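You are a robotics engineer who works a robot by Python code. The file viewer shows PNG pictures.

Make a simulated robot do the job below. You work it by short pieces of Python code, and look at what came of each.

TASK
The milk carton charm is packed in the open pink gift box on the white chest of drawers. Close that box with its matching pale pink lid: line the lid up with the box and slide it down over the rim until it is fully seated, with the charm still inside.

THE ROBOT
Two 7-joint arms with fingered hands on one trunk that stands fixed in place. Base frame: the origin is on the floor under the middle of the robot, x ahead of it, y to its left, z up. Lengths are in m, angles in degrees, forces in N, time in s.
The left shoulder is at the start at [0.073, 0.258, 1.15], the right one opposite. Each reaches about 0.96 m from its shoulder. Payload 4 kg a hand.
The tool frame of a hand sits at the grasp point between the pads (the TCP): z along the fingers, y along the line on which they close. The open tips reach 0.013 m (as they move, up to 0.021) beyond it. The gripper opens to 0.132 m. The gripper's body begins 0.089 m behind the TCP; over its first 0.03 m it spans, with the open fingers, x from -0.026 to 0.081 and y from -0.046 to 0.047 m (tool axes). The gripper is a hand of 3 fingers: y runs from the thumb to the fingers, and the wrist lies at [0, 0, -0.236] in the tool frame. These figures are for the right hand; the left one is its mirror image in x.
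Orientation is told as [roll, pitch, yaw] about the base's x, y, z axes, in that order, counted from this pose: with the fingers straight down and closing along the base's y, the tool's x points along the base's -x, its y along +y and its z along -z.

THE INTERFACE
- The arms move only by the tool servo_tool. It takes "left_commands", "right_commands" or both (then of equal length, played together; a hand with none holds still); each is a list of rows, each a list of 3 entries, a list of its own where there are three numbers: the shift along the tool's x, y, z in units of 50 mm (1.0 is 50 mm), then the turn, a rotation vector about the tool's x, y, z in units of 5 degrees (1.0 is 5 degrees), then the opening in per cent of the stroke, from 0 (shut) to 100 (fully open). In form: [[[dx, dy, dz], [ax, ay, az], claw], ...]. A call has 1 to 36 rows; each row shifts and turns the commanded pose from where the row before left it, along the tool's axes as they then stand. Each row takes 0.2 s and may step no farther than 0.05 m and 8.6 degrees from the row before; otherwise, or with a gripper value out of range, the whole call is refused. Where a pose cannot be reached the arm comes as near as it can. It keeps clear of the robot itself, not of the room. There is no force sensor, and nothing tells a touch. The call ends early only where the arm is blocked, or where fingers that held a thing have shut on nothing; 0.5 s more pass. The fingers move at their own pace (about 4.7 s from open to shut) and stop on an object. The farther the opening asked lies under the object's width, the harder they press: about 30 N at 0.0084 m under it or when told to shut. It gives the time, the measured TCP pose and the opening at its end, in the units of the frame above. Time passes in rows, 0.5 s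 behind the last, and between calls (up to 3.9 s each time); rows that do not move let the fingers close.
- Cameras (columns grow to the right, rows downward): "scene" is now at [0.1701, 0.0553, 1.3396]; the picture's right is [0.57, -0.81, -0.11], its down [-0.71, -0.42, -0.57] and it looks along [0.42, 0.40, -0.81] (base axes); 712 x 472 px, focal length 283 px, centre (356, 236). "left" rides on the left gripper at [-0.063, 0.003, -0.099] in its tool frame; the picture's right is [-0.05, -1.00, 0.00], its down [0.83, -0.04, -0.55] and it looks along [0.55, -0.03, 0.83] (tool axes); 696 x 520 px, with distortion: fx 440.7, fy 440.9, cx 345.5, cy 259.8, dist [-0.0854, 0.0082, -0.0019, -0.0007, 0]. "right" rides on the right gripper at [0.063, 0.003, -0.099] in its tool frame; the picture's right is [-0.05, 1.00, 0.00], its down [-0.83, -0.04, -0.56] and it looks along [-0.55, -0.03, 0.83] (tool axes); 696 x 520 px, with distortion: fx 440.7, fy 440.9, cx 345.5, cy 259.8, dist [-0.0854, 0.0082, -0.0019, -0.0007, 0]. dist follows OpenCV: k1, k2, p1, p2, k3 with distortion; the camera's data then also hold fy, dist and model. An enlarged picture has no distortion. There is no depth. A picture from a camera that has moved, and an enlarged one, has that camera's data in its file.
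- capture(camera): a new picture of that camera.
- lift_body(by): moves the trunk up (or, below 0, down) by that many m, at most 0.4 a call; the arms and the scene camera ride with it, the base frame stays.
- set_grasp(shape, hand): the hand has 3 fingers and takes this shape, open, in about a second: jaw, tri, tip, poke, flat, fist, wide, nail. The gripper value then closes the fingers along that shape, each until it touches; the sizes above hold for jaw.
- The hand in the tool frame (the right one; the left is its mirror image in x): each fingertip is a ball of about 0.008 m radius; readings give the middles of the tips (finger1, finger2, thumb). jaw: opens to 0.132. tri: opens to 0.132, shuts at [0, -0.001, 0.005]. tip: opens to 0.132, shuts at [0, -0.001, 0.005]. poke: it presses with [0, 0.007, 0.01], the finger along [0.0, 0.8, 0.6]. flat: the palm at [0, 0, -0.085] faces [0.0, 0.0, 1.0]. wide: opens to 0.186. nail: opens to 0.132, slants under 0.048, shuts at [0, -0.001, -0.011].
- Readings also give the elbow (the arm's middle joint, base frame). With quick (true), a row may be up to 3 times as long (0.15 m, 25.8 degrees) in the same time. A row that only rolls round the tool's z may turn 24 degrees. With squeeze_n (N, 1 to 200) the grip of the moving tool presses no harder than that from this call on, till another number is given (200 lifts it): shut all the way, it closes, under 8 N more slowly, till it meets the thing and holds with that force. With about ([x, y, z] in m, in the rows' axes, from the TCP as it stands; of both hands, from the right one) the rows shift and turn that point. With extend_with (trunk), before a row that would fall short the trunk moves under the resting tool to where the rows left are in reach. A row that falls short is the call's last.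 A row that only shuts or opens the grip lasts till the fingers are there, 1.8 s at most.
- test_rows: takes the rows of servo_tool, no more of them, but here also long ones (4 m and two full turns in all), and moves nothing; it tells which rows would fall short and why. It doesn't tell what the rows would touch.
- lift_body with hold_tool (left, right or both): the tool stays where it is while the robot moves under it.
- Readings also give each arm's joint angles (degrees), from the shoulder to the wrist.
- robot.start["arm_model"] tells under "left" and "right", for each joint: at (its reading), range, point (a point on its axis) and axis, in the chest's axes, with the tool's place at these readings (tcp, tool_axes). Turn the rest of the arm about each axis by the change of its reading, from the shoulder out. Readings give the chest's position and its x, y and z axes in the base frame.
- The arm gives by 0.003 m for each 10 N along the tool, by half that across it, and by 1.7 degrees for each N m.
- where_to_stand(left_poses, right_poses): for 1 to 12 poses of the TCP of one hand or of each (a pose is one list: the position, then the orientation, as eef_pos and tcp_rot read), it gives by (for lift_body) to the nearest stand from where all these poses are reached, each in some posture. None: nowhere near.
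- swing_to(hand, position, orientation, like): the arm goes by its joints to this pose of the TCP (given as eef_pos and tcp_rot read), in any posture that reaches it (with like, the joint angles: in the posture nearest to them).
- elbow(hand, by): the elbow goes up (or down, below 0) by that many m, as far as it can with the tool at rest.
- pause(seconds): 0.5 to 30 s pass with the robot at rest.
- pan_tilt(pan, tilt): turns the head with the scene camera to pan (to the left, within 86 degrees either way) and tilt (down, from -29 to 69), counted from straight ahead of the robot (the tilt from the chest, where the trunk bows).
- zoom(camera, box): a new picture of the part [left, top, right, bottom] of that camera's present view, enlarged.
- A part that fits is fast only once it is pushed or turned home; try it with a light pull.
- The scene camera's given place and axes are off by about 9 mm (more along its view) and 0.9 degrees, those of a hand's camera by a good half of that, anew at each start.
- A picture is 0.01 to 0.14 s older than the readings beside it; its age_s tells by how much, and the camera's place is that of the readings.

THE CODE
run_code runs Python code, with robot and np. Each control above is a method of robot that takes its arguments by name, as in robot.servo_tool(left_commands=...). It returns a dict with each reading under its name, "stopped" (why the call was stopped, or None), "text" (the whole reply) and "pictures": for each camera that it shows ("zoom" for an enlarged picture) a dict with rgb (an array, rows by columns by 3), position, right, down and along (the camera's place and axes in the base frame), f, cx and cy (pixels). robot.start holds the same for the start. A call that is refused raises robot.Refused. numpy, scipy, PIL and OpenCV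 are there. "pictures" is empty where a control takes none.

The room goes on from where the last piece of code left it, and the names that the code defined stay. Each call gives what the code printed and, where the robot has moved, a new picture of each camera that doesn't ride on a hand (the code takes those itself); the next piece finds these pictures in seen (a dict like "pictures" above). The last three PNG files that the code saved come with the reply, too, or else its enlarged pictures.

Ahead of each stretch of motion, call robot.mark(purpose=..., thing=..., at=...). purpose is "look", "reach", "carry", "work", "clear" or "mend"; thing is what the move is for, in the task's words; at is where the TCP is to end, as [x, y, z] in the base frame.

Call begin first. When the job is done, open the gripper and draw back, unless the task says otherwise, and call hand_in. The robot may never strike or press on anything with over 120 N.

Request:
begin()

```text
The code runs in /workdir/runs/start0.
clock: 0.0
left_eef_pos: [0.4384, 0.541, 1.0756]
left_tcp_rot: [0.0, 0.1, 0.1]
left_grip_width: 0.1317
left_shape: jaw
left_fingertips: [[-0.0117, 0.0736, 0.005], [0.0125, 0.0747, 0.0047], [-0.0005, -0.0753, 0.0033]]
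left_joint angles: [14.8, 87.8, 22.3, 94.8, -90.2, 116.0, -85.5]
left_elbow: [0.1003, 0.5979, 1.1526]
right_eef_pos: [0.5571, 0.0603, 0.9788]
right_tcp_rot: [-0.1, 0.1, 0.1]
right_grip_width: 0.1318
right_shape: jaw
right_fingertips: [[0.0118, 0.0746, 0.0053], [-0.0118, 0.0741, 0.0058], [-0.0004, -0.075, 0.0039]]
right_joint angles: [92.0, 9.3, -71.1, 94.8, 82.1, -107.8, -7.2]
right_elbow: [0.4094, -0.2828, 1.1079]
trunk travel left (down, up): [-0.188, 0.274]
chest position: [0.0392, 0.0019, 1.1574]
chest axes: [[0.9808, -0.0001, -0.1949], [-0.0004, 1.0, -0.0024], [0.1949, 0.0024, 0.9808]]
head pan, tilt: [35.5, 45.7]
at 0 s; pictures: scene
```

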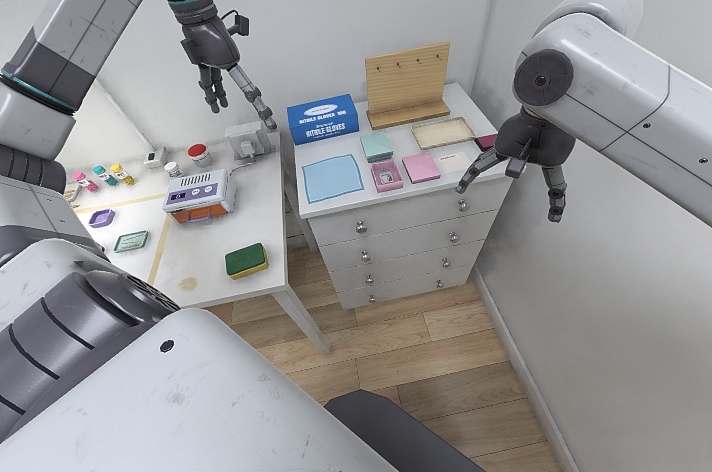

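```python
print(robot.start.keys())
print(robot.start['text'])
p=robot.start['pictures']['scene']
print({k:v for k,v in p.items() if k!='rgb'})
print(robot.start['arm_model'])
from PIL import Image
z=robot.zoom(camera='scene',box=[280,70,520,230])
Image.fromarray(z['pictures']['zoom']['rgb']).save('z1.png')
z2=robot.zoom(camera='scene',box=[350,125,460,200])
print({k:v for k,v in z2['pictures']['zoom'].items() if k!='rgb'}, z2['pictures']['zoom']['rgb'].shape)
Image.fromarray(z2['pictures']['zoom']['rgb']).save('z2.png')
r=robot.capture(camera='right')
Image.fromarray(r['pictures']['right']['rgb']).save('r.png')
```

```text
dict_keys(['stopped', 'text', 'clock', 'left_eef_pos', 'left_tcp_rot', 'left_grip_width', 'left_shape', 'left_fingertips', 'left_joint angles', 'left_elbow', 'right_eef_pos', 'right_tcp_rot', 'right_grip_width', 'right_shape', 'right_fingertips', 'right_joint angles', 'right_elbow', 'trunk travel left (down, up)', 'chest position', 'chest axes', 'head pan, tilt', 'pictures', 'arm_model'])
clock: 0.0
left_eef_pos: [0.4384, 0.541, 1.0756]
left_tcp_rot: [0.0, 0.1, 0.1]
left_grip_width: 0.1317
left_shape: jaw
left_fingertips: [[-0.0117, 0.0736, 0.005], [0.0125, 0.0747, 0.0047], [-0.0005, -0.0753, 0.0033]]
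left_joint angles: [14.8, 87.8, 22.3, 94.8, -90.2, 116.0, -85.5]
left_elbow: [0.1003, 0.5979, 1.1526]
right_eef_pos: [0.5571, 0.0603, 0.9788]
right_tcp_rot: [-0.1, 0.1, 0.1]
right_grip_width: 0.1318
right_shape: jaw
right_fingertips: [[0.0118, 0.0746, 0.0053], [-0.0118, 0.0741, 0.0058], [-0.0004, -0.075, 0.0039]]
right_joint angles: [92.0, 9.3, -71.1, 94.8, 82.1, -107.8, -7.2]
right_elbow: [0.4094, -0.2828, 1.1079]
trunk travel left (down, up): [-0.188, 0.274]
chest position: [0.0392, 0.0019, 1.1574]
chest axes: [[0.9808, -0.0001, -0.1949], [-0.0004, 1.0, -0.0024], [0.1949, 0.0024, 0.9808]]
head pan, tilt: [35.5, 45.7]
{'position': array([0.1701, 0.0553, 1.3396]), 'right': array([ 0.5694, -0.8145, -0.1112]), 'down': array([-0.7075, -0.4166, -0.5709]), 'along': array([ 0.4187,  0.4037, -0.8134]), 'f': 282.9, 'cx': 356.0, 'cy': 236.0, 'age_s': 0.029}
{'left': {'at': [14.82, 87.83, 22.29, 94.85, -90.15, 116.01, -85.5], 'range': [[-66.0, 170.0], [-23.0, 147.0], [-147.0, 147.0], [2.0, 144.0], [-164.0, 164.0], [-115.0, 115.0], [-172.0, 172.0]], 'point': [[0.035, 0.1819, 0.0007], [0.035, 0.2555, 0.0008], [0.036, 0.3573, -0.0027], [0.0633, 0.5953, 0.0083], [0.16, 0.6182, 0.0812], [0.3555, 0.5353, 0.2336], [0.3664, 0.5355, 0.1797]], 'axis': [[0.0005, -1.0, -0.0023], [0.9657, -0.0002, 0.2597], [-0.0094, -0.9994, 0.0343], [0.6063, -0.033, -0.7945], [-0.7915, 0.0711, -0.607], [0.0749, 0.997, 0.0192], [-0.198, -0.004, 0.9802]], 'slides': [False, False, False, False, False, False, False], 'tcp': [0.4023, 0.5362, 0.0019], 'tool_axes': [[-0.9802, -0.0012, -0.198], [-0.0019, 1.0, 0.0036], [0.198, 0.004, -0.9802]]}, 'right': {'at': [92.03, 9.26, -71.14, 94.8, 82.06, -107.83, -7.25], 'range': [[-66.0, 170.0], [-23.0, 147.0], [-147.0, 147.0], [2.0, 144.0], [-164.0, 164.0], [-115.0, 115.0],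 [-172.0, 172.0]], 'point': [[0.0352, -0.1874, -0.0002], [0.0352, -0.2609, -0.0004], [0.1357, -0.2773, 0.0036], [0.3746, -0.286, 0.0232], [0.4126, -0.1762, 0.0643], [0.4901, 0.0545, 0.1598], [0.501, 0.0547, 0.1059]], 'axis': [[0.0005, -1.0, -0.0023], [0.0396, 0.0023, -0.9992], [0.9863, -0.1606, 0.0387], [-0.0893, -0.3213, 0.9428], [0.0559, 0.9434, 0.3268], [0.9726, -0.1255, 0.1959], [0.1979, 0.0033, -0.9802]], 'slides': [False, False, False, False, False, False, False], 'tcp': [0.5369, 0.0553, -0.0719], 'tool_axes': [[-0.9802, -0.0006, -0.1979], [-0.0013, 1.0, 0.0031], [0.1979, 0.0033, -0.9802]]}}
{'position': array([0.1701, 0.0553, 1.3396]), 'right': array([ 0.5694, -0.8145, -0.1112]), 'down': array([-0.7075, -0.4166, -0.5709]), 'along': array([ 0.4187,  0.4037, -0.8134]), 'f': 1780.2, 'cx': 47.6, 'cy': 698.6, 'age_s': 0.029} (472, 712, 3)
at 0 s; pictures: z1.png, z2.png, r.png
```

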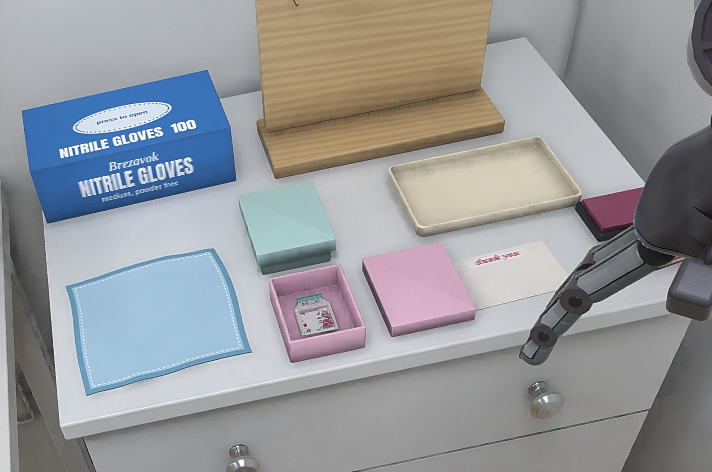

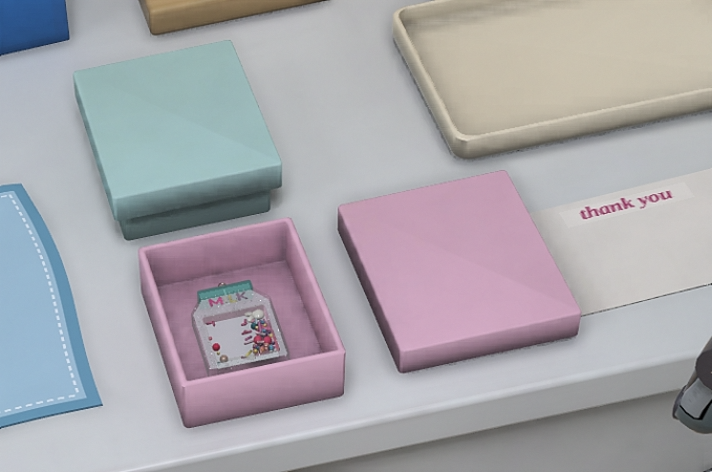

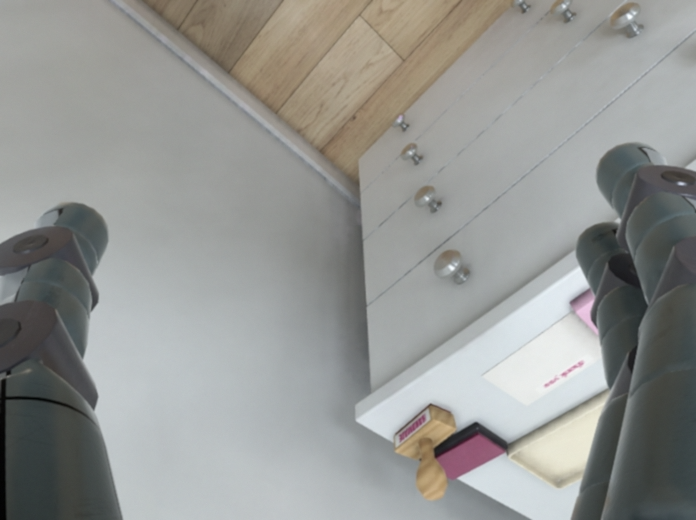

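```python
l=robot.capture(camera='left')
Image.fromarray(l['pictures']['left']['rgb']).save('l.png')
L0=l['pictures']['left'];R0=r['pictures']['right'];S0=p;Z1=z['pictures']['zoom'];Z2=z2['pictures']['zoom']
for c in (L0,R0): print({k:v for k,v in c.items() if k!='rgb'})
print(l['text'])
```

```text
{'position': array([0.5003, 0.5449, 1.175 ]), 'right': array([ 5.610e-02, -9.985e-01, -2.000e-04]), 'down': array([-0.8296, -0.0467,  0.5564]), 'along': array([-0.5556, -0.0312, -0.8309]), 'f': 440.7, 'cx': 345.5, 'cy': 259.8, 'fy': 440.9, 'dist': array([-0.0854,  0.0082, -0.0019, -0.0007,  0.    ]), 'model': 'radial', 'age_s': 0.032}
{'position': array([0.4922, 0.0631, 1.077 ]), 'right': array([ 0.0509,  0.9987, -0.0024]), 'down': array([ 0.8312, -0.0411,  0.5545]), 'along': array([ 0.5537, -0.0301, -0.8321]), 'f': 440.7, 'cx': 345.5, 'cy': 259.8, 'fy': 440.9, 'dist': array([-0.0854,  0.0082, -0.0019, -0.0007,  0.    ]), 'model': 'radial', 'age_s': 0.017}
taken
at 0 s; pictures: l.png
```

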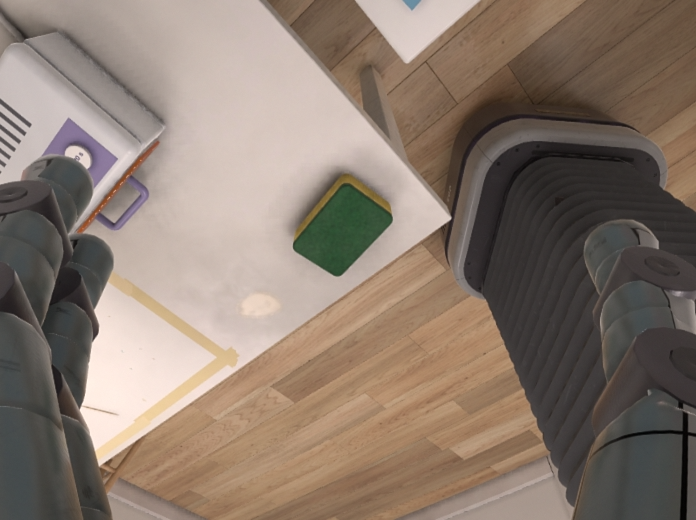

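```python
import cv2
from scipy.spatial.transform import Rotation as Rot
np.set_printoptions(precision=4,suppress=True)
def ray(c,u,v):
    if 'dist' in c and c.get('dist') is not None:
        K=np.array([[c['f'],0,c['cx']],[0,c.get('fy',c['f']),c['cy']],[0,0,1]])
        x,y=cv2.undistortPoints(np.array([[[u,v]]],float),K,np.array(c['dist'],float))[0,0]
    else:
        x=(u-c['cx'])/c['f'];y=(v-c['cy'])/c['f']
    d=x*np.array(c['right'])+y*np.array(c['down'])+np.array(c['along'])
    return np.array(c['position']),d/np.linalg.norm(d)
def tri(obs):
    A=np.zeros((3,3));b=np.zeros(3);rs=[ray(*o) for o in obs]
    for o,d in rs:
        M=np.eye(3)-np.outer(d,d);A+=M;b+=M@o
    P=np.linalg.solve(A,b)
    return P,[float(np.linalg.norm(np.cross(P-o,d))) for o,d in rs]
def onz(c,u,v,z):
    o,d=ray(c,u,v);return o+d*(z-o[2])/d[2]
def proj(c,P):
    P=np.atleast_2d(P)-np.array(c['position'])
    x=P@np.array(c['right']);y=P@np.array(c['down']);w=P@np.array(c['along'])
    x=x/w;y=y/w
    if c.get('dist') is not None:
        k1,k2,p1,p2,k3=c['dist'];r2=x*x+y*y;g=1+k1*r2+k2*r2**2+k3*r2**3
        x,y=x*g+2*p1*x*y+p2*(r2+2*x*x),y*g+p1*(r2+2*y*y)+2*p2*x*y
    return np.stack([c['f']*x+c['cx'],c.get('fy',c['f'])*y+c['cy']],1)
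print('chest corner',tri([(L0,407,62),(Z1,61,427)]))
print('cloth corner',tri([(L0,413,11),(Z1,87,395)]))
print('card far right',tri([(R0,527,405),(Z1,542,240)]))
print('card near right',tri([(R0,483,376),(Z1,580,283)]))
print('lid near right top',tri([(R0,571,303),(Z1,475,307)]))
zr=robot.zoom(camera='right',box=[440,260,660,460])['pictures']['zoom']
Image.fromarray(zr['rgb']).save('zr.png')
z3=robot.zoom(camera='scene',box=[364,148,446,198])['pictures']['zoom']
Image.fromarray(z3['rgb']).resize((1424,944),Image.LANCZOS).save('z3.png')
```

```text
chest corner (array([0.4373, 0.4926, 0.7882]), [0.003259607457735608, 0.0032596074577357355])
cloth corner (array([0.4757, 0.4932, 0.7927]), [0.0033855815663561112, 0.0033855815663560167])
card far right (array([0.8714, 0.2347, 0.7818]), [0.007890801168263416, 0.00789080116826332])
card near right (array([0.834 , 0.1831, 0.775 ]), [0.005283607720956773, 0.005283607720956759])
lid near right top (array([0.7467, 0.2508, 0.7796]), [0.0002469529265361828, 0.0002469529265362593])
at 0 s; pictures: zr.png, z3.png
```

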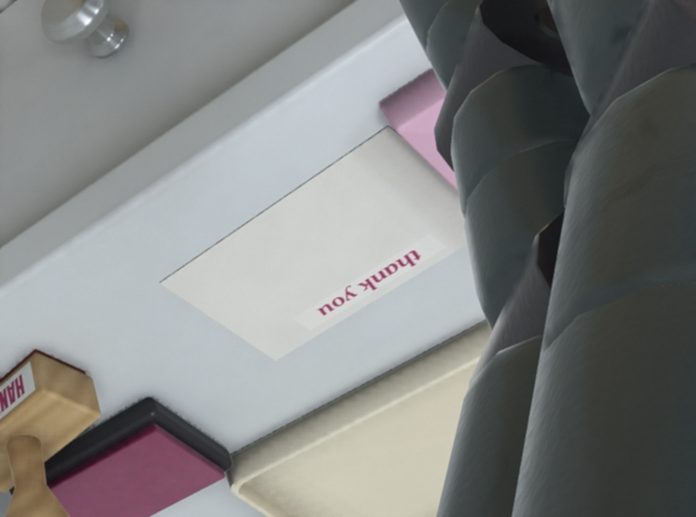

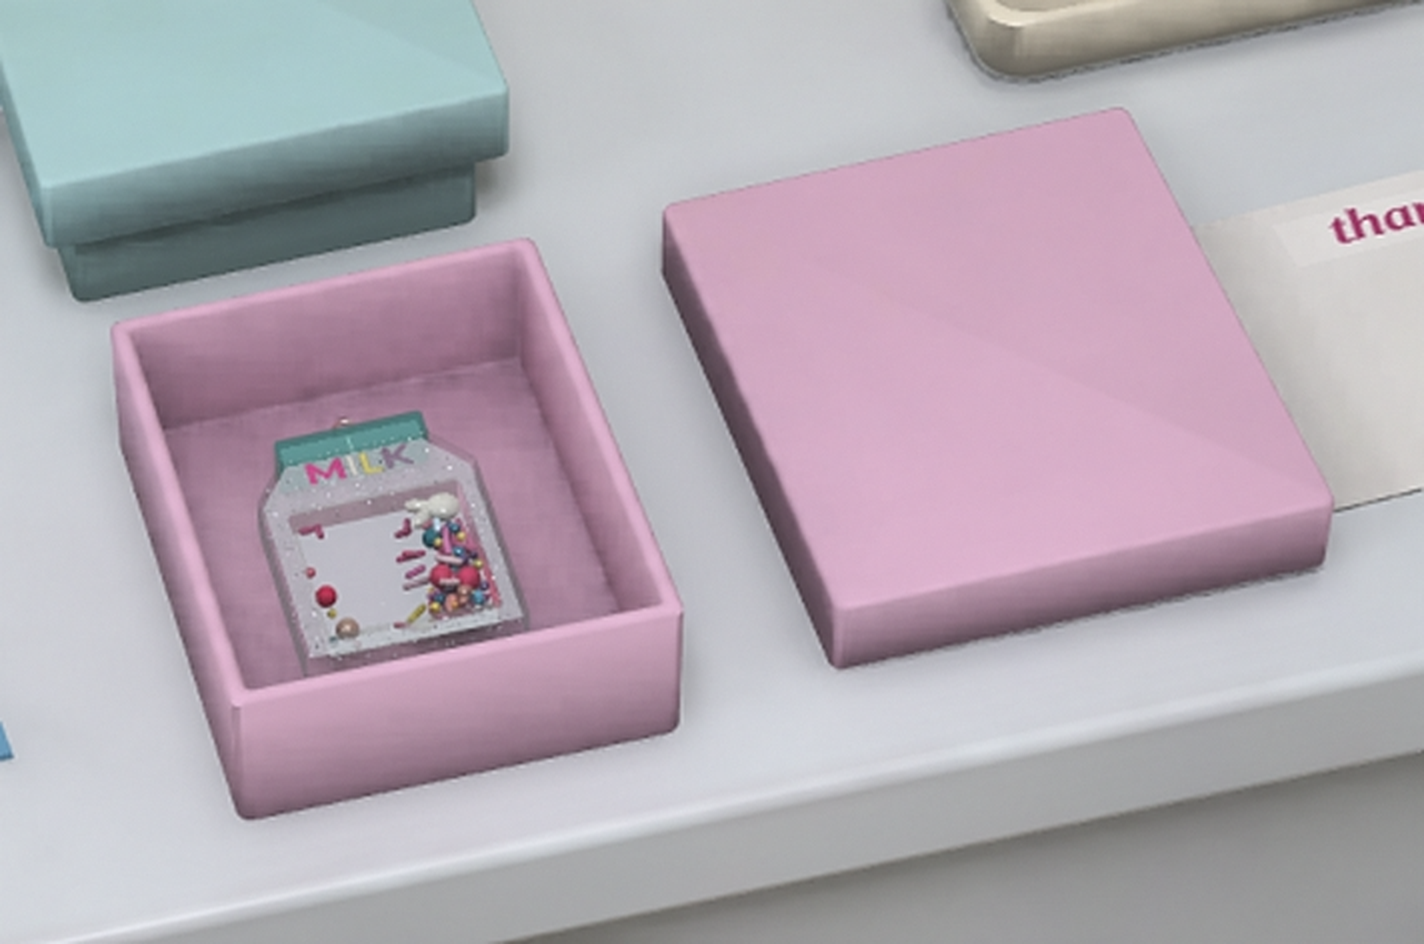

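```python
from scipy.optimize import least_squares
Z3=z3
def h(u,v): return ((u+.5)/2-.5,(v+.5)/2-.5)
def corners(cx,cy,yaw,a,b,z):
    # a: half width along (cos,sin) ; b: half length along the perpendicular
    c,s=np.cos(np.radians(yaw)),np.sin(np.radians(yaw))
    return np.array([[cx+c*i*a-s*j*b,cy+s*i*a+c*j*b,z] for i,j in [(-1,-1),(1,-1),(1,1),(-1,1)]])
lid_top=[h(836,611),h(1337,500),h(1127,103),h(661,207)]
lid_bot={0:h(836,671),1:h(1324,567),3:h(661,275)}
box_top=[h(234,703),h(686,608),h(531,235),h(109,323)]
box_bot={0:h(243,823),1:h(680,729),3:h(119,443)}
for zt in (0.775,0.785,0.795):
  for name,top,bot in (('lid',lid_top,lid_bot),('box',box_top,box_bot)):
    def res(q):
        T=proj(Z3,corners(*q[:5],zt+q[5]));B=proj(Z3,corners(*q[:5],zt))
        return np.concatenate([(T-np.array(top)).ravel()]+[B[k]-np.array(v) for k,v in bot.items()])
    s=least_squares(res,[0.7,0.3,-40,.04,.045,.02]);print(zt,name,s.x,np.abs(s.fun).max())
print(onz(Z1,61,427,.785),onz(Z1,667,302,.785),onz(Z1,524,37,.785))
```

```text
0.775 lid [  0.7422   0.3082 -44.4082   0.0397   0.0492   0.0141] 1.8156503472350778
0.775 box [  0.664    0.3725 -44.5017   0.0352   0.0448   0.0259] 0.860996957276825
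0.785 lid [  0.732    0.3037 -44.4082   0.039    0.0483   0.0138] 1.8156503388669307
0.785 box [  0.6552   0.3669 -44.5017   0.0345   0.0441   0.0254] 0.8609969572577256
0.795 lid [  0.7219   0.2993 -44.4082   0.0383   0.0474   0.0136] 1.815650346257371
0.795 box [  0.6465   0.3612 -44.5017   0.0339   0.0433   0.025 ] 0.8609969569693021
[0.4362 0.4971 0.785 ] [0.8253 0.1054 0.785 ] [1.1966 0.4013 0.785 ]
at 0 s; pictures: none, as the robot has not moved
```

```python
RD=np.diag([-1.,1,-1])
def Rof(rpy): return Rot.from_euler('xyz',rpy,degrees=True).as_matrix()@RD
YAW=45.6
U=np.array([np.sin(np.radians(YAW)),-np.cos(np.radians(YAW)),0]);V=np.array([np.cos(np.radians(YAW)),np.sin(np.radians(YAW)),0])
def uvz(u,v,z): return u*U+v*V+np.array([0,0,z])
def touv(P): P=np.array(P);return np.array([P@U,P@V,P[2]])
def rows_from(poses,claws):
    rows=[]
    for (p0,Ra),(p1,Rb),c in zip(poses[:-1],poses[1:],claws):
        rows.append([(Ra.T@(p1-p0)/0.05).tolist(),(np.degrees(Rot.from_matrix(Ra.T@Rb).as_rotvec())/5).tolist(),float(c)])
    return rows
def path(p0,Ra,p1,Rb,n,c0,c1,via=None):
    p0=np.array(p0,float);p1=np.array(p1,float)
    rv=Rot.from_matrix(Ra.T@Rb).as_rotvec();poses=[];cl=[]
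    from math import comb
    ctl=[p0]+[np.array(v,float) for v in (via or [])]+[p1];m=len(ctl)-1
    for i in range(n+1):
        t=i/n;s=t*t*(3-2*t)
        P=sum(comb(m,k)*s**k*(1-s)**(m-k)*ctl[k] for k in range(m+1))
        poses.append((P,Ra@Rot.from_rotvec(rv*s).as_matrix()));cl.append(c0+(c1-c0)*t)
    return rows_from(poses,cl[1:])
st=robot.start
print('green box front', touv(onz(Z3,*h(78,302),.785)),touv(onz(Z3,*h(477,220),.785)),'green lid top', touv(onz(Z3,*h(45,187),.813)))
print('lid',touv([.732,.3037,0]),'box',touv([.6552,.3669,0]))
P1=uvz(.245,.748,.93);RG=Rof([0,0,YAW])
rows=path(st['left_eef_pos'],Rof(st['left_tcp_rot']),P1,RG,14,100,70,via=[uvz(.13,.748,1.03)])
more=rows_from([(P1,RG),(uvz(.31,.729,.86),RG),(uvz(.31,.729,.80),RG),(uvz(.31,.729,.85),RG),(uvz(.211,.72,.85),RG),(uvz(.211,.72,.81),RG)],[70]*5)
print(robot.test_rows(left_commands=rows+more)['text'])
print(max(np.linalg.norm(r[0]) for r in rows),max(np.linalg.norm(r[1]) for r in rows))
```

```text
green box front [0.1777 0.8007 0.785 ] [0.2463 0.7998 0.785 ] green lid top [0.1736 0.7972 0.813 ]
lid [0.3105 0.7291 0.    ] box [0.2114 0.7206 0.    ]
left hand would fall short: row 15, 16, 17 (row 15: joint 1, 2 at its end (1 is at the shoulder); short by 0.026 m and 0.0 degrees; another posture of the arm reaches the last pose; with extend_with the robot looks for a place from which the rows are in reach)
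left fingertips at the last pose, as now bent (base frame): [[0.609, 0.427, 0.806], [0.592, 0.41, 0.806], [0.707, 0.314, 0.807]]
0.7520759289484372 0.9683695614848042
at 0 s; pictures: scene
```

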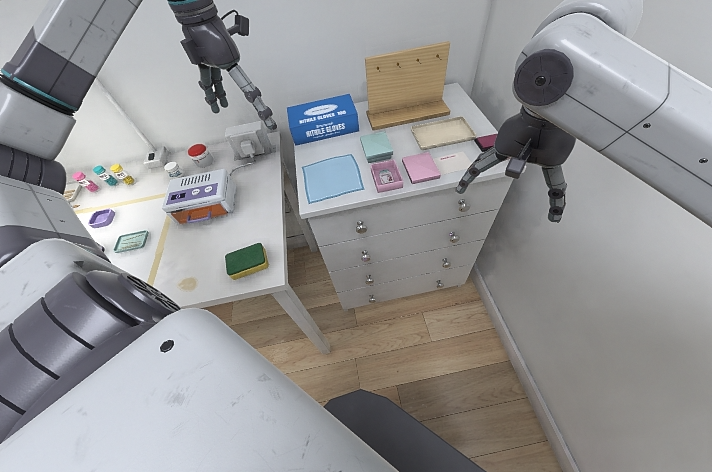

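```python
for yw in (YAW,YAW-90):
    poses=[list(uvz(*a))+[0,0,yw] for a in [(.245,.748,.93),(.31,.729,.86),(.31,.729,.80),(.211,.72,.85),(.211,.72,.81)]]
    print(robot.where_to_stand(left_poses=[[float(x) for x in q] for q in poses])['text'])
AM=robot.start['arm_model']['left']
def fk(q,st,AM=AM):
    R=np.eye(3);t=np.zeros(3);pts=[]
    for i in range(7):
        a=np.array(AM['axis'][i]);pt=np.array(AM['point'][i])
        pts.append(R@pt+t)
        Ri=Rot.from_rotvec(a/np.linalg.norm(a)*np.radians(q[i]-AM['at'][i])).as_matrix()
        t=R@(pt-Ri@pt)+t;R=R@Ri
    C=np.array(st['chest axes']).T;c=np.array(st['chest position'])
    return C@(R@np.array(AM['tcp'])+t)+c, C@R@np.array(AM['tool_axes']).T,[C@x+c for x in pts]
print(fk(st['left_joint angles'],st))
lo,hi=np.array(AM['range']).T
rng=np.random.default_rng(0)
def ik(P,R,q0,st):
    def res(q):
        p_,R_,_=fk(q,st);return np.concatenate([(p_-P)*1000,np.degrees(Rot.from_matrix(R.T@R_).as_rotvec())*3,(q-q0)*0.01])
    s=least_squares(res,np.clip(q0,lo+.1,hi-.1),bounds=(lo,hi));return s.x,np.linalg.norm(s.fun[:6])
for a in [(.245,.748,.93),(.31,.729,.86),(.31,.729,.80),(.211,.72,.81)]:
    for k in range(4):
        q0=np.array(st['left_joint angles']) if k==0 else rng.uniform(lo,hi)
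        q,e=ik(uvz(*a),RG,q0,st);print(a,q.round(0),round(e,2),fk(q,st)[2][3])
```

```text
by: -0.1
by: -0.1
(array([0.4341, 0.5384, 1.0793]), array([[-1.    , -0.0027,  0.0032],
       [-0.0027,  1.    ,  0.0015],
       [-0.0032,  0.0014, -1.    ]]), [array([0.0736, 0.1838, 1.1508]), array([0.0736, 0.2574, 1.1507]), array([0.0738, 0.3592, 1.1468]), array([0.1027, 0.5972, 1.1516]), array([0.2117, 0.6204, 1.2041]), array([0.4333, 0.5381, 1.3157]), array([0.4335, 0.5382, 1.2607])])
(0.245, 0.748, 0.93) [  72.   30.  -21.   60. -144.  115.  -43.] 0.01 [0.3512 0.4161 1.032 ]
(0.245, 0.748, 0.93) [ 129.   34. -147.   58.  -48.   72.  -39.] 0.01 [0.3427 0.4356 1.2613]
(0.245, 0.748, 0.93) [ 119.  -23.  147.   51. -164.  -68. -172.] 175.49 [0.3854 0.1406 1.2249]
(0.245, 0.748, 0.93) [ 101.   -4.  147.    2. -159. -101. -172.] 168.16 [0.4134 0.2507 1.1215]
(0.31, 0.729, 0.86) [  72.   21.  -22.   50. -149.  106.  -42.] 0.01 [0.3685 0.3677 1.0196]
(0.31, 0.729, 0.86) [-66. 147.  59.  72. 108. -70. 168.] 6.52 [0.3689 0.4197 1.2025]
(0.31, 0.729, 0.86) [  73.   23.  -27.   49. -145.  105.  -41.] 0.0 [0.3688 0.3745 1.0263]
(0.31, 0.729, 0.86) [-66. 147.  51.  54. -60.  69. -33.] 12.53 [0.3684 0.422  1.1983]
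(0.31, 0.729, 0.8) [  68.   20.  -22.   47. -151.  100.  -43.] 0.01 [0.3612 0.3618 1.    ]
(0.31, 0.729, 0.8) [  78.   28.  -55.   43. -121.   91.  -36.] 0.01 [0.3683 0.3949 1.0481]
(0.31, 0.729, 0.8) [  92.   12. -147.    2. -164.  -98. -172.] 247.62 [0.4008 0.313  1.0723]
(0.31, 0.729, 0.8) [ 107.   36. -118.   80.   90.  -64. -172.] 37.01 [0.3648 0.4343 1.1662]
(0.211, 0.72, 0.81) [  55.   33.  -18.   70. -142.  107.  -41.] 0.0 [0.2947 0.4349 0.9613]
(0.211, 0.72, 0.81) [ 65. -23.  56.  86. 125. 103. -94.] 0.0 [0.3464 0.1489 0.9772]
(0.211, 0.72, 0.81) [ 93.  50. -94.  66. -91.  79. -29.] 0.01 [0.3119 0.499  1.1165]
(0.211, 0.72, 0.81) [124. -23. 147. 114. 137.  42. 172.] 131.56 [0.3786 0.1406 1.2492]
at 0 s; pictures: scene
```

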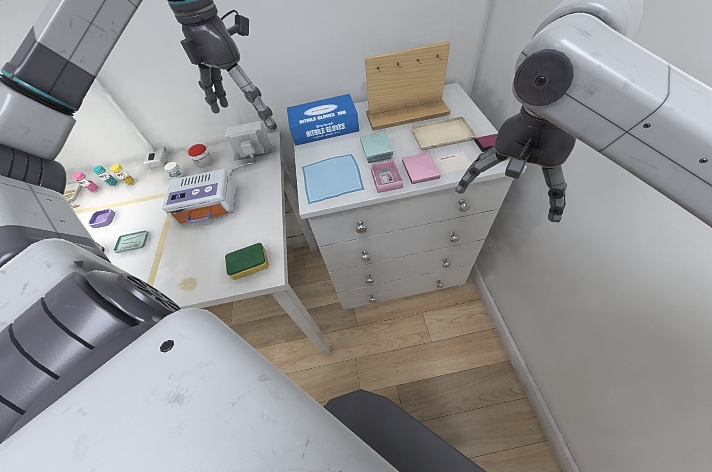

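```python
for a in [(.245,.748,.93),(.31,.729,.86),(.31,.729,.83),(.31,.729,.80),(.32,.735,.79),(.211,.72,.85),(.211,.72,.81)]:
    print(a,robot.where_to_stand(left_poses=[[float(x) for x in uvz(*a)]+[0,0,YAW]])['text'])
q0=np.array(st['left_joint angles'])
for like in ([80,45,-55,60,-120,100,-35],[95,45,-80,60,-105,95,-30]):
    q1,e=ik(P1,RG,np.array(like,float),st);print(q1,e)
    for s in np.linspace(0,1,7):
        P,R,pts=fk(q0+(q1-q0)*s,st);print(touv(P),R[:,2],pts[3])
for via in ([uvz(.13,.70,1.03)],[uvz(.13,.66,1.0)],[uvz(.05,.70,.95)],None):
    rows=path(st['left_eef_pos'],Rof(st['left_tcp_rot']),P1,RG,14,100,70,via=via)
    print(robot.test_rows(left_commands=rows+more)['text'])
```

```text
(0.245, 0.748, 0.93) by: -0.1
(0.31, 0.729, 0.86) by: -0.1
(0.31, 0.729, 0.83) by: -0.1
(0.31, 0.729, 0.8) by: -0.1
(0.32, 0.735, 0.79) by: -0.1
(0.211, 0.72, 0.85) by: -0.1
(0.211, 0.72, 0.81) by: -0.1
[  84.2673   39.893   -52.4125   56.3884 -116.0603  104.0101  -35.4461] 0.0004897189779205924
[-0.0666  0.6884  1.0793] [ 0.0032  0.0015 -1.    ] [0.1027 0.5972 1.1516]
[-0.0584  0.7184  1.0287] [ 0.0171 -0.1115 -0.9936] [0.118  0.5926 1.1062]
[-0.0232  0.738   0.9782] [ 0.0138 -0.1956 -0.9806] [0.1502 0.5796 1.0695]
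[0.0348 0.7476 0.938 ] [-0.0048 -0.2362 -0.9717] [0.1952 0.5587 1.0469]
[0.1058 0.7493 0.9147] [-0.0268 -0.2207 -0.9749] [0.247  0.5304 1.0423]
[0.179  0.7474 0.9115] [-0.0322 -0.1416 -0.9894] [0.2988 0.4958 1.057 ]
[0.245 0.748 0.93 ] [-0.  0. -1.] [0.344  0.4561 1.0896]
[ 95.5049  43.3119 -76.1764  55.4464 -99.0228  95.9462 -33.24  ] 0.0004966600806208088
[-0.0666  0.6884  1.0793] [ 0.0032  0.0015 -1.    ] [0.1027 0.5972 1.1516]
[-0.0488  0.712   1.0229] [ 0.0042 -0.145  -0.9894] [0.1193 0.5928 1.1089]
[-0.0032  0.7249  0.9703] [-0.0083 -0.2502 -0.9681] [0.1538 0.5804 1.0764]
[0.0616 0.7285 0.9308] [-0.0336 -0.2962 -0.9545] [0.2007 0.5607 1.0602]
[0.1324 0.7275 0.9093] [-0.0566 -0.271  -0.9609] [0.2527 0.5345 1.0643]
[0.1964 0.7307 0.9078] [-0.0526 -0.1704 -0.9839] [0.302  0.5031 1.0892]
[0.245 0.748 0.93 ] [-0.  0. -1.] [0.3412 0.4681 1.1327]
left hand would fall short: row 15, 16, 17 (row 15: joint 1, 2 at its end (1 is at the shoulder); short by 0.026 m and 0.0 degrees; another posture of the arm reaches the last pose; with extend_with the robot looks for a place from which the rows are in reach)
left fingertips at the last pose, as now bent (base frame): [[0.609, 0.427, 0.806], [0.592, 0.409, 0.806], [0.707, 0.314, 0.808]]
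left hand would fall short: row 15, 16, 17 (row 15: joint 1, 2 at its end (1 is at the shoulder); short by 0.026 m and 0.0 degrees; another posture of the arm reaches the last pose; with extend_with the robot looks for a place from which the rows are in reach)
left fingertips at the last pose, as now bent (base frame): [[0.609, 0.427, 0.807], [0.592, 0.41, 0.807], [0.707, 0.314, 0.808]]
left hand would fall short: row 15, 16, 17 (row 15: joint 1, 2 at its end (1 is at the shoulder); short by 0.026 m and 0.0 degrees; another posture of the arm reaches the last pose; with extend_with the robot looks for a place from which the rows are in reach)
left fingertips at the last pose, as now bent (base frame): [[0.609, 0.427, 0.807], [0.592, 0.41, 0.807], [0.707, 0.314, 0.808]]
left hand would fall short: row 15, 16, 17 (row 15: joint 1, 2 at its end (1 is at the shoulder); short by 0.026 m and 0.0 degrees; another posture of the arm reaches the last pose; with extend_with the robot looks for a place from which the rows are in reach)
left fingertips at the last pose, as now bent (base frame): [[0.609, 0.427, 0.807], [0.592, 0.41, 0.807], [0.707, 0.314, 0.808]]
at 0 s; pictures: scene
```

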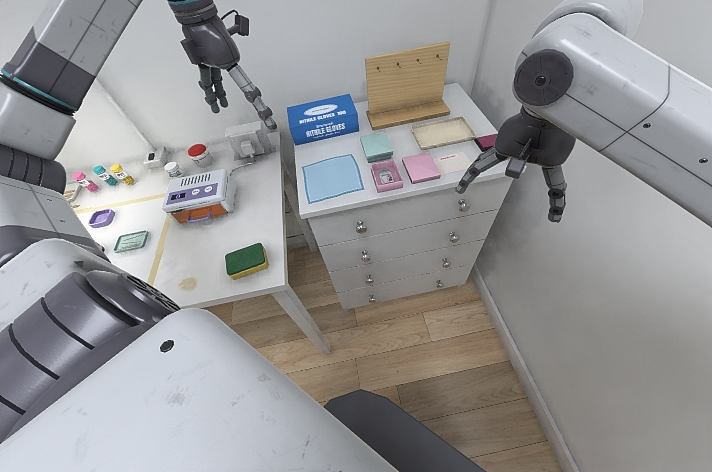

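```python
robot.mark(purpose='reach',thing='pale pink lid',at=[float(x) for x in P1])
m1=robot.swing_to(hand='left',position=[float(x) for x in P1],orientation=[0,0,YAW],like=[92,42,-70,56,-103,98,-34])
print(m1['text'])
L1=robot.capture(camera='left')['pictures']['left']
print({k:v for k,v in L1.items() if k!='rgb'})
Image.fromarray(L1['rgb']).save('l1.png')
```

```text
clock: 4.3
left_eef_pos: [0.6989, 0.3644, 0.9311]
left_tcp_rot: [0.2, 0.1, 45.5]
left_grip_width: 0.1317
left_shape: jaw
left_fingertips: [[-0.0117, 0.0736, 0.005], [0.0125, 0.0747, 0.0047], [-0.0005, -0.0753, 0.0033]]
left_joint angles: [92.7, 43.6, -69.7, 57.5, -103.2, 98.7, -32.6]
left_elbow: [0.3383, 0.4723, 1.1192]
right_eef_pos: [0.5558, 0.0592, 0.9788]
right_tcp_rot: [-0.1, 0.1, 0.1]
right_grip_width: 0.1318
right_shape: jaw
right_fingertips: [[0.0118, 0.0746, 0.0053], [-0.0118, 0.0741, 0.0058], [-0.0004, -0.075, 0.0039]]
right_joint angles: [92.1, 9.2, -71.1, 95.0, 82.2, -108.0, -7.0]
right_elbow: [0.4094, -0.2828, 1.1079]
trunk travel left (down, up): [-0.188, 0.274]
chest position: [0.0398, 0.0011, 1.156]
chest axes: [[0.9804, -0.0003, -0.197], [0.0, 1.0, -0.0016], [0.197, 0.0016, 0.9804]]
head pan, tilt: [35.5, 45.7]
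{'position': array([0.7405, 0.4116, 1.0294]), 'right': array([ 0.7484, -0.6632, -0.0013]), 'down': array([-0.5503, -0.6221,  0.557 ]), 'along': array([-0.3702, -0.4162, -0.8306]), 'f': 440.7, 'cx': 345.5, 'cy': 259.8, 'fy': 440.9, 'dist': array([-0.0854,  0.0082, -0.0019, -0.0007,  0.    ]), 'model': 'radial', 'age_s': 0.02}
at 4 s; pictures: scene, l1.png
```

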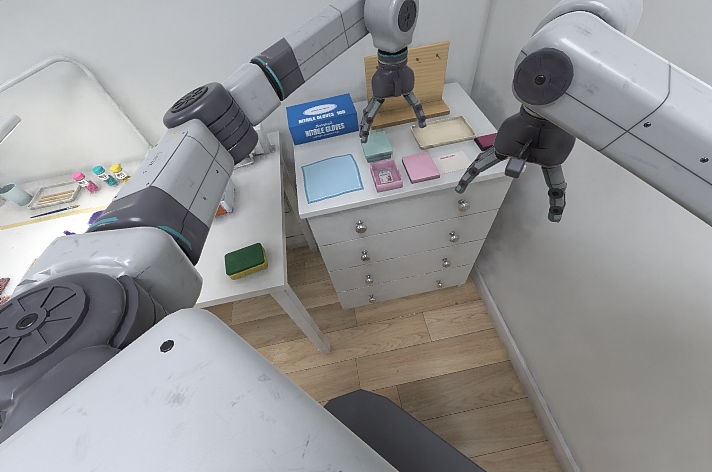

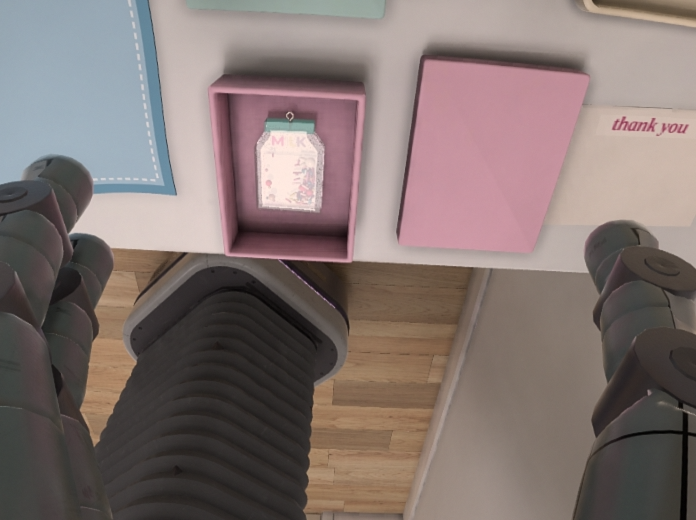

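```python
def zoom(cam,box,name=None,sc=2):
    c=robot.zoom(camera=cam,box=box)['pictures']['zoom']
    if name:
        H,W=c['rgb'].shape[:2];Image.fromarray(c['rgb']).resize((W*sc,H*sc),Image.LANCZOS).save(name)
    return c
A_box=zoom('left',[150,60,430,270],'a.png');A_lid=zoom('left',[355,45,645,262],'b.png')
S1=zoom('scene',[364,148,446,198],'c.png')
for c in (A_box,A_lid,S1): print({k:v for k,v in c.items() if k!='rgb'},c['rgb'].shape)
```

```text
{'position': array([0.7405, 0.4116, 1.0294]), 'right': array([ 0.7484, -0.6632, -0.0013]), 'down': array([-0.5503, -0.6221,  0.557 ]), 'along': array([-0.3702, -0.4162, -0.8306]), 'f': 1052.1, 'cx': 486.0, 'cy': 492.0, 'age_s': 0.02} (517, 696, 3)
{'position': array([0.7405, 0.4116, 1.0294]), 'right': array([ 0.7484, -0.6632, -0.0013]), 'down': array([-0.5503, -0.6221,  0.557 ]), 'along': array([-0.3702, -0.4162, -0.8306]), 'f': 987.4, 'cx': -20.6, 'cy': 510.9, 'age_s': 0.02} (517, 696, 3)
{'position': array([0.1722, 0.0542, 1.3387]), 'right': array([ 0.5688, -0.8147, -0.113 ]), 'down': array([-0.7088, -0.4159, -0.5698]), 'along': array([ 0.4172,  0.4042, -0.814 ]), 'f': 2456.1, 'cx': -69.5, 'cy': 783.0, 'age_s': 0.017} (472, 712, 3)
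at 4 s; pictures: a.png, b.png, c.png
```

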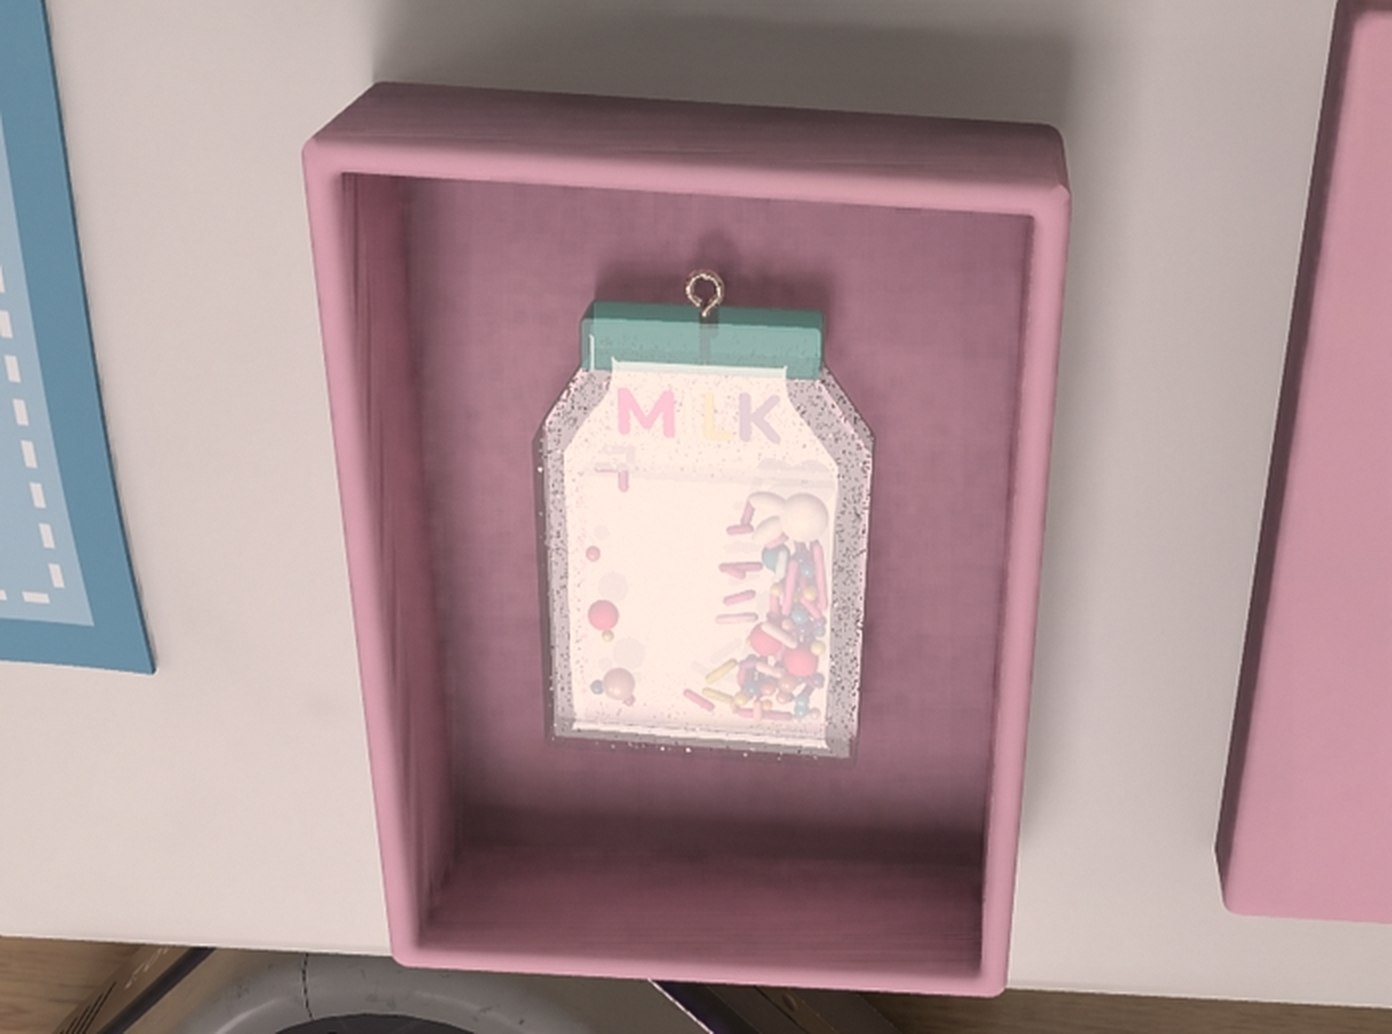

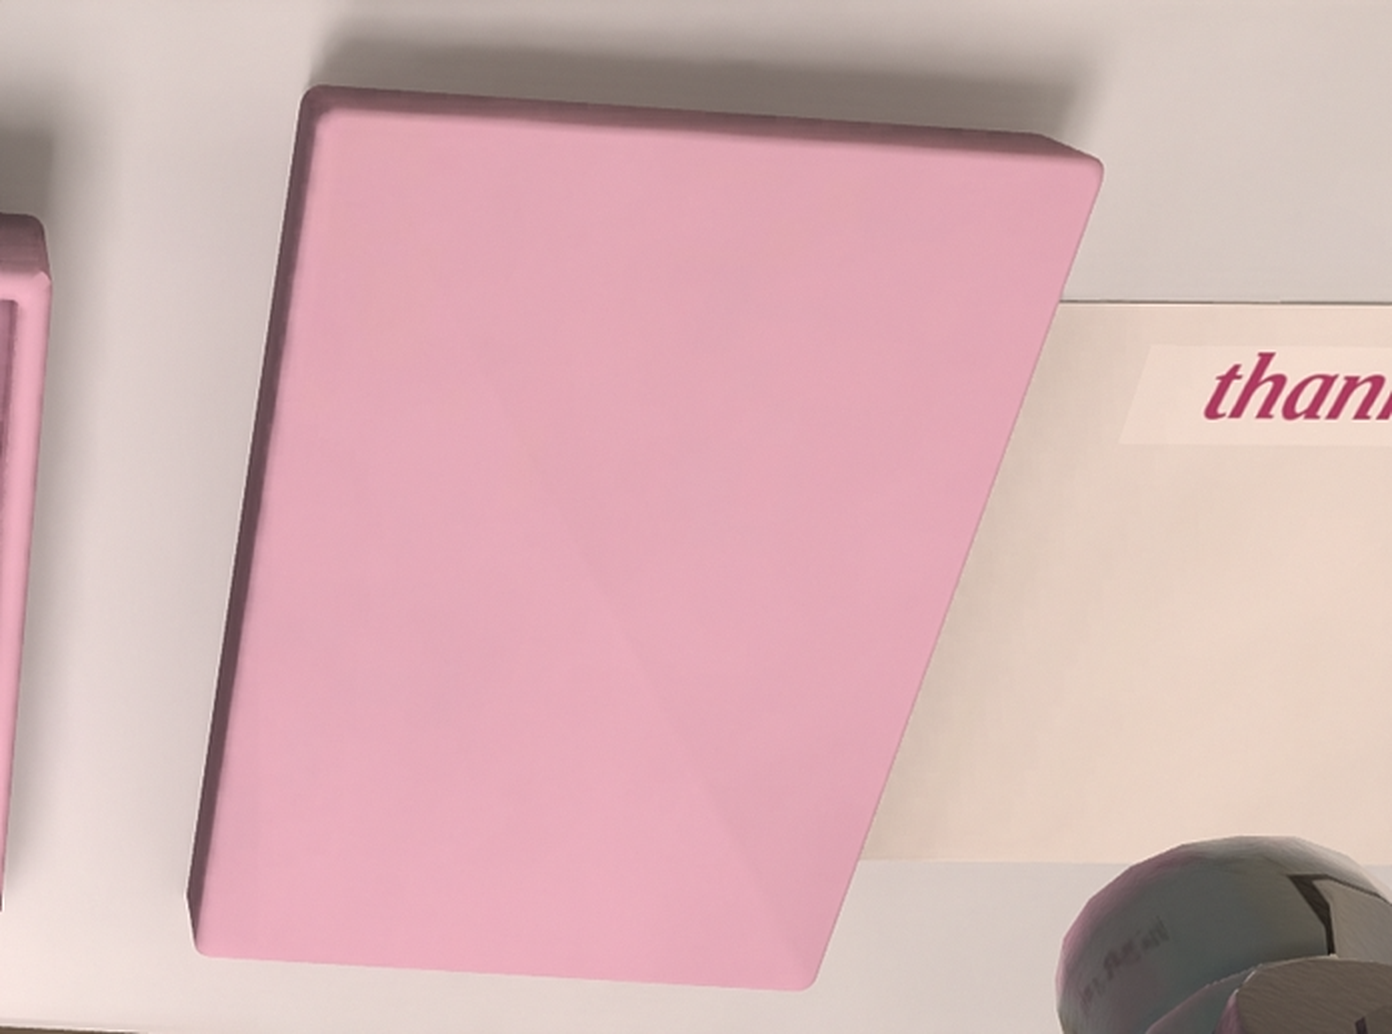

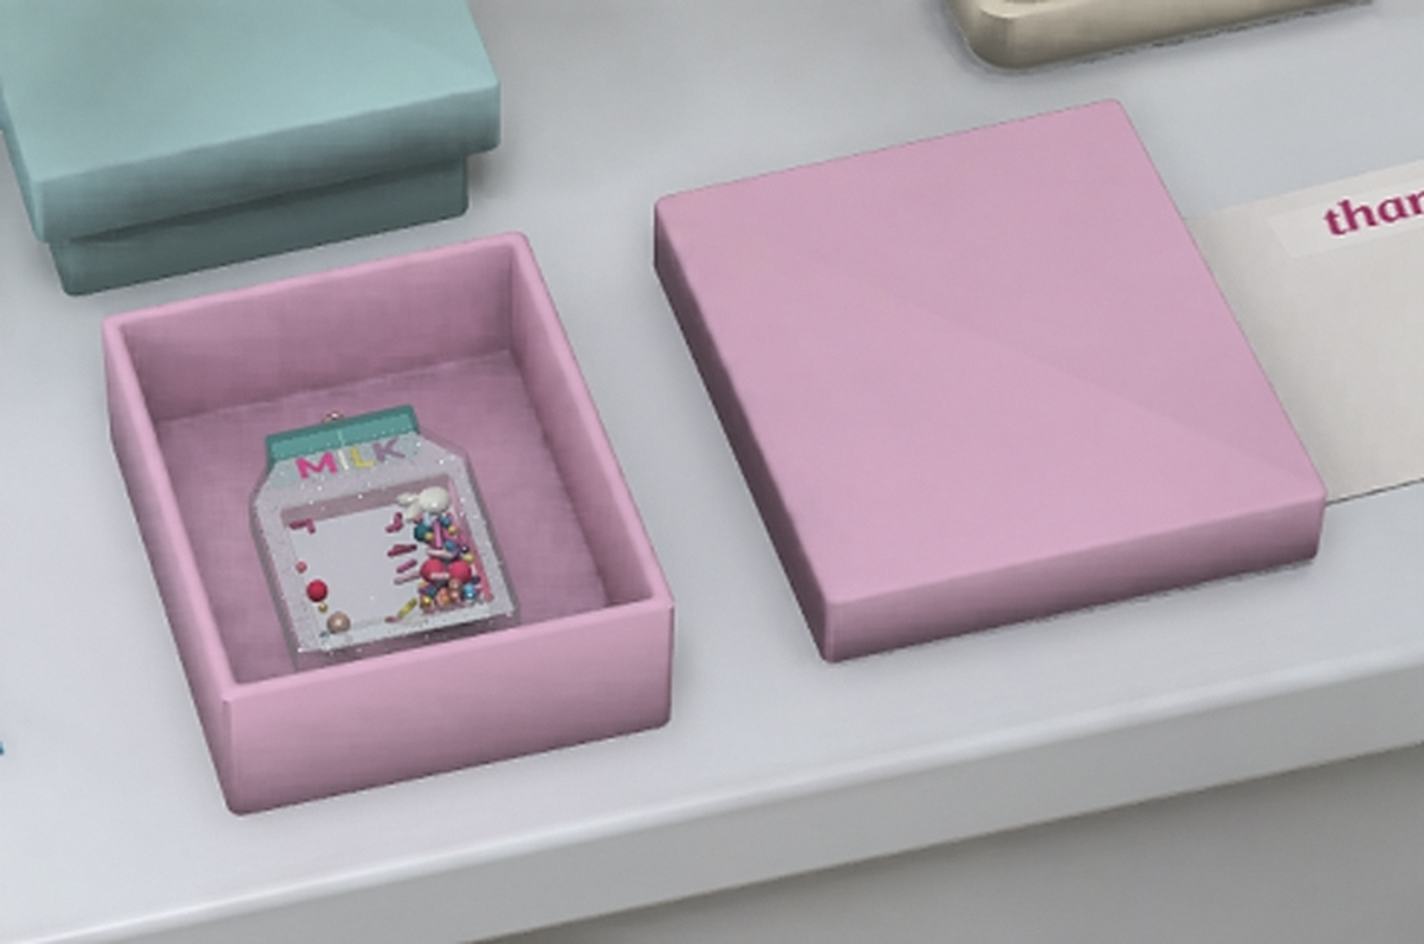

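```python
def adj(c,d):
    M=np.array([c['right'],c['down'],c['along']]).T
    u_,_,vt=np.linalg.svd(M);M=u_@vt
    M2=M@Rot.from_rotvec(np.radians(d[3:6])).as_matrix()
    o=dict(c);o['position']=np.array(c['position'])+M@(np.array(d[:3])/1000);o['right'],o['down'],o['along']=M2.T
    return o
obsC=[('s',Z3,'lid',dict(enumerate(lid_top)),lid_bot),('s',Z3,'box',dict(enumerate(box_top)),box_bot),
 ('l',A_box,'box',{0:h(392,965),1:h(1005,998),2:h(1072,183),3:h(301,141)},{2:h(1060,125),3:h(377,80)}),
 ('l',A_lid,'lid',{0:h(195,954),1:h(815,992),2:h(1108,160),3:h(315,110)},{0:h(185,896),2:h(1042,134),3:h(303,84)})]
def res(x):
    zt=x[0];ob={'lid':x[1:7],'box':x[7:13]};d={'s':x[13:19],'l':x[19:25]};out=[]
    for cam,c,n,top,bot in obsC:
        cc=adj(c,d[cam]);q=ob[n]
        T=proj(cc,corners(*q[:5],zt+q[5]));B=proj(cc,corners(*q[:5],zt))
        out+= [T[k]-np.array(v) for k,v in top.items()]+[B[k]-np.array(v) for k,v in bot.items()]
    out+=[d['s']/np.array([4,4,7,.5,.5,.5]),d['l']/np.array([2.5,2.5,4,.3,.3,.3])]
    return np.concatenate(out)
x0=np.r_[.785,.732,.3037,-44.4,.039,.048,.014,.655,.367,-44.5,.0345,.044,.025,np.zeros(12)]
s=least_squares(res,x0,x_scale='jac');X=s.x;sd=np.sqrt(np.diag(np.linalg.inv(s.jac.T@s.jac)))
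print(X[0],sd[0]);print(X[1:7],touv([*X[1:3],0]));print(X[7:13],touv([*X[7:9],0]));print(X[13:19],X[19:25]);print(np.abs(s.fun).max())
def tips(m): return np.array(m['left_eef_pos'])+np.array(m['left_fingertips'])@Rof(m['left_tcp_rot']).T
def show_tips(c,m,name,d=None,sc=2):
    cc=adj(c,d) if d is not None else c
    H,W=c['rgb'].shape[:2];im=cv2.resize(c['rgb'],(W*sc,H*sc),interpolation=cv2.INTER_CUBIC)
    for T in tips(m):
        w=T-cc['position'];D=np.linalg.norm(w);w/=D;a=np.cross(w,[0,0,1]);a/=np.linalg.norm(a);b=np.cross(w,a)
        th=np.linspace(0,2*np.pi,40);pts=proj(cc,T+.008*(np.outer(np.cos(th),a)+np.outer(np.sin(th),b)))
        for q in pts: 
            if np.abs(q).max()<3000: cv2.circle(im,tuple(int(round(v)) for v in (q+.5)*sc-.5),2,(255,0,0),-1)
    Image.fromarray(im).save(name)
F1=zoom('left',[0,140,200,290]);F2=zoom('left',[540,190,695,306]);F3=zoom('scene',[345,90,440,153])
show_tips(F1,m1,'a.png',sc=1);show_tips(F2,m1,'b.png',sc=1);show_tips(F3,m1,'c.png')
```

```text
0.8009309750866844 0.003534660025335043
[  0.7351   0.3016 -44.8237   0.039    0.0485   0.0139] [0.3141 0.7298 0.    ]
[  0.6581   0.3644 -44.841    0.0344   0.0442   0.0259] [0.2153 0.7208 0.    ]
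[ 0.2821 -5.0379 -8.8041  0.4511  0.1043  0.1381] [-0.5511 -0.4138  5.533   0.1948 -0.3305 -0.2595]
2.3202172257627467
at 4 s; pictures: a.png, b.png, c.png
```

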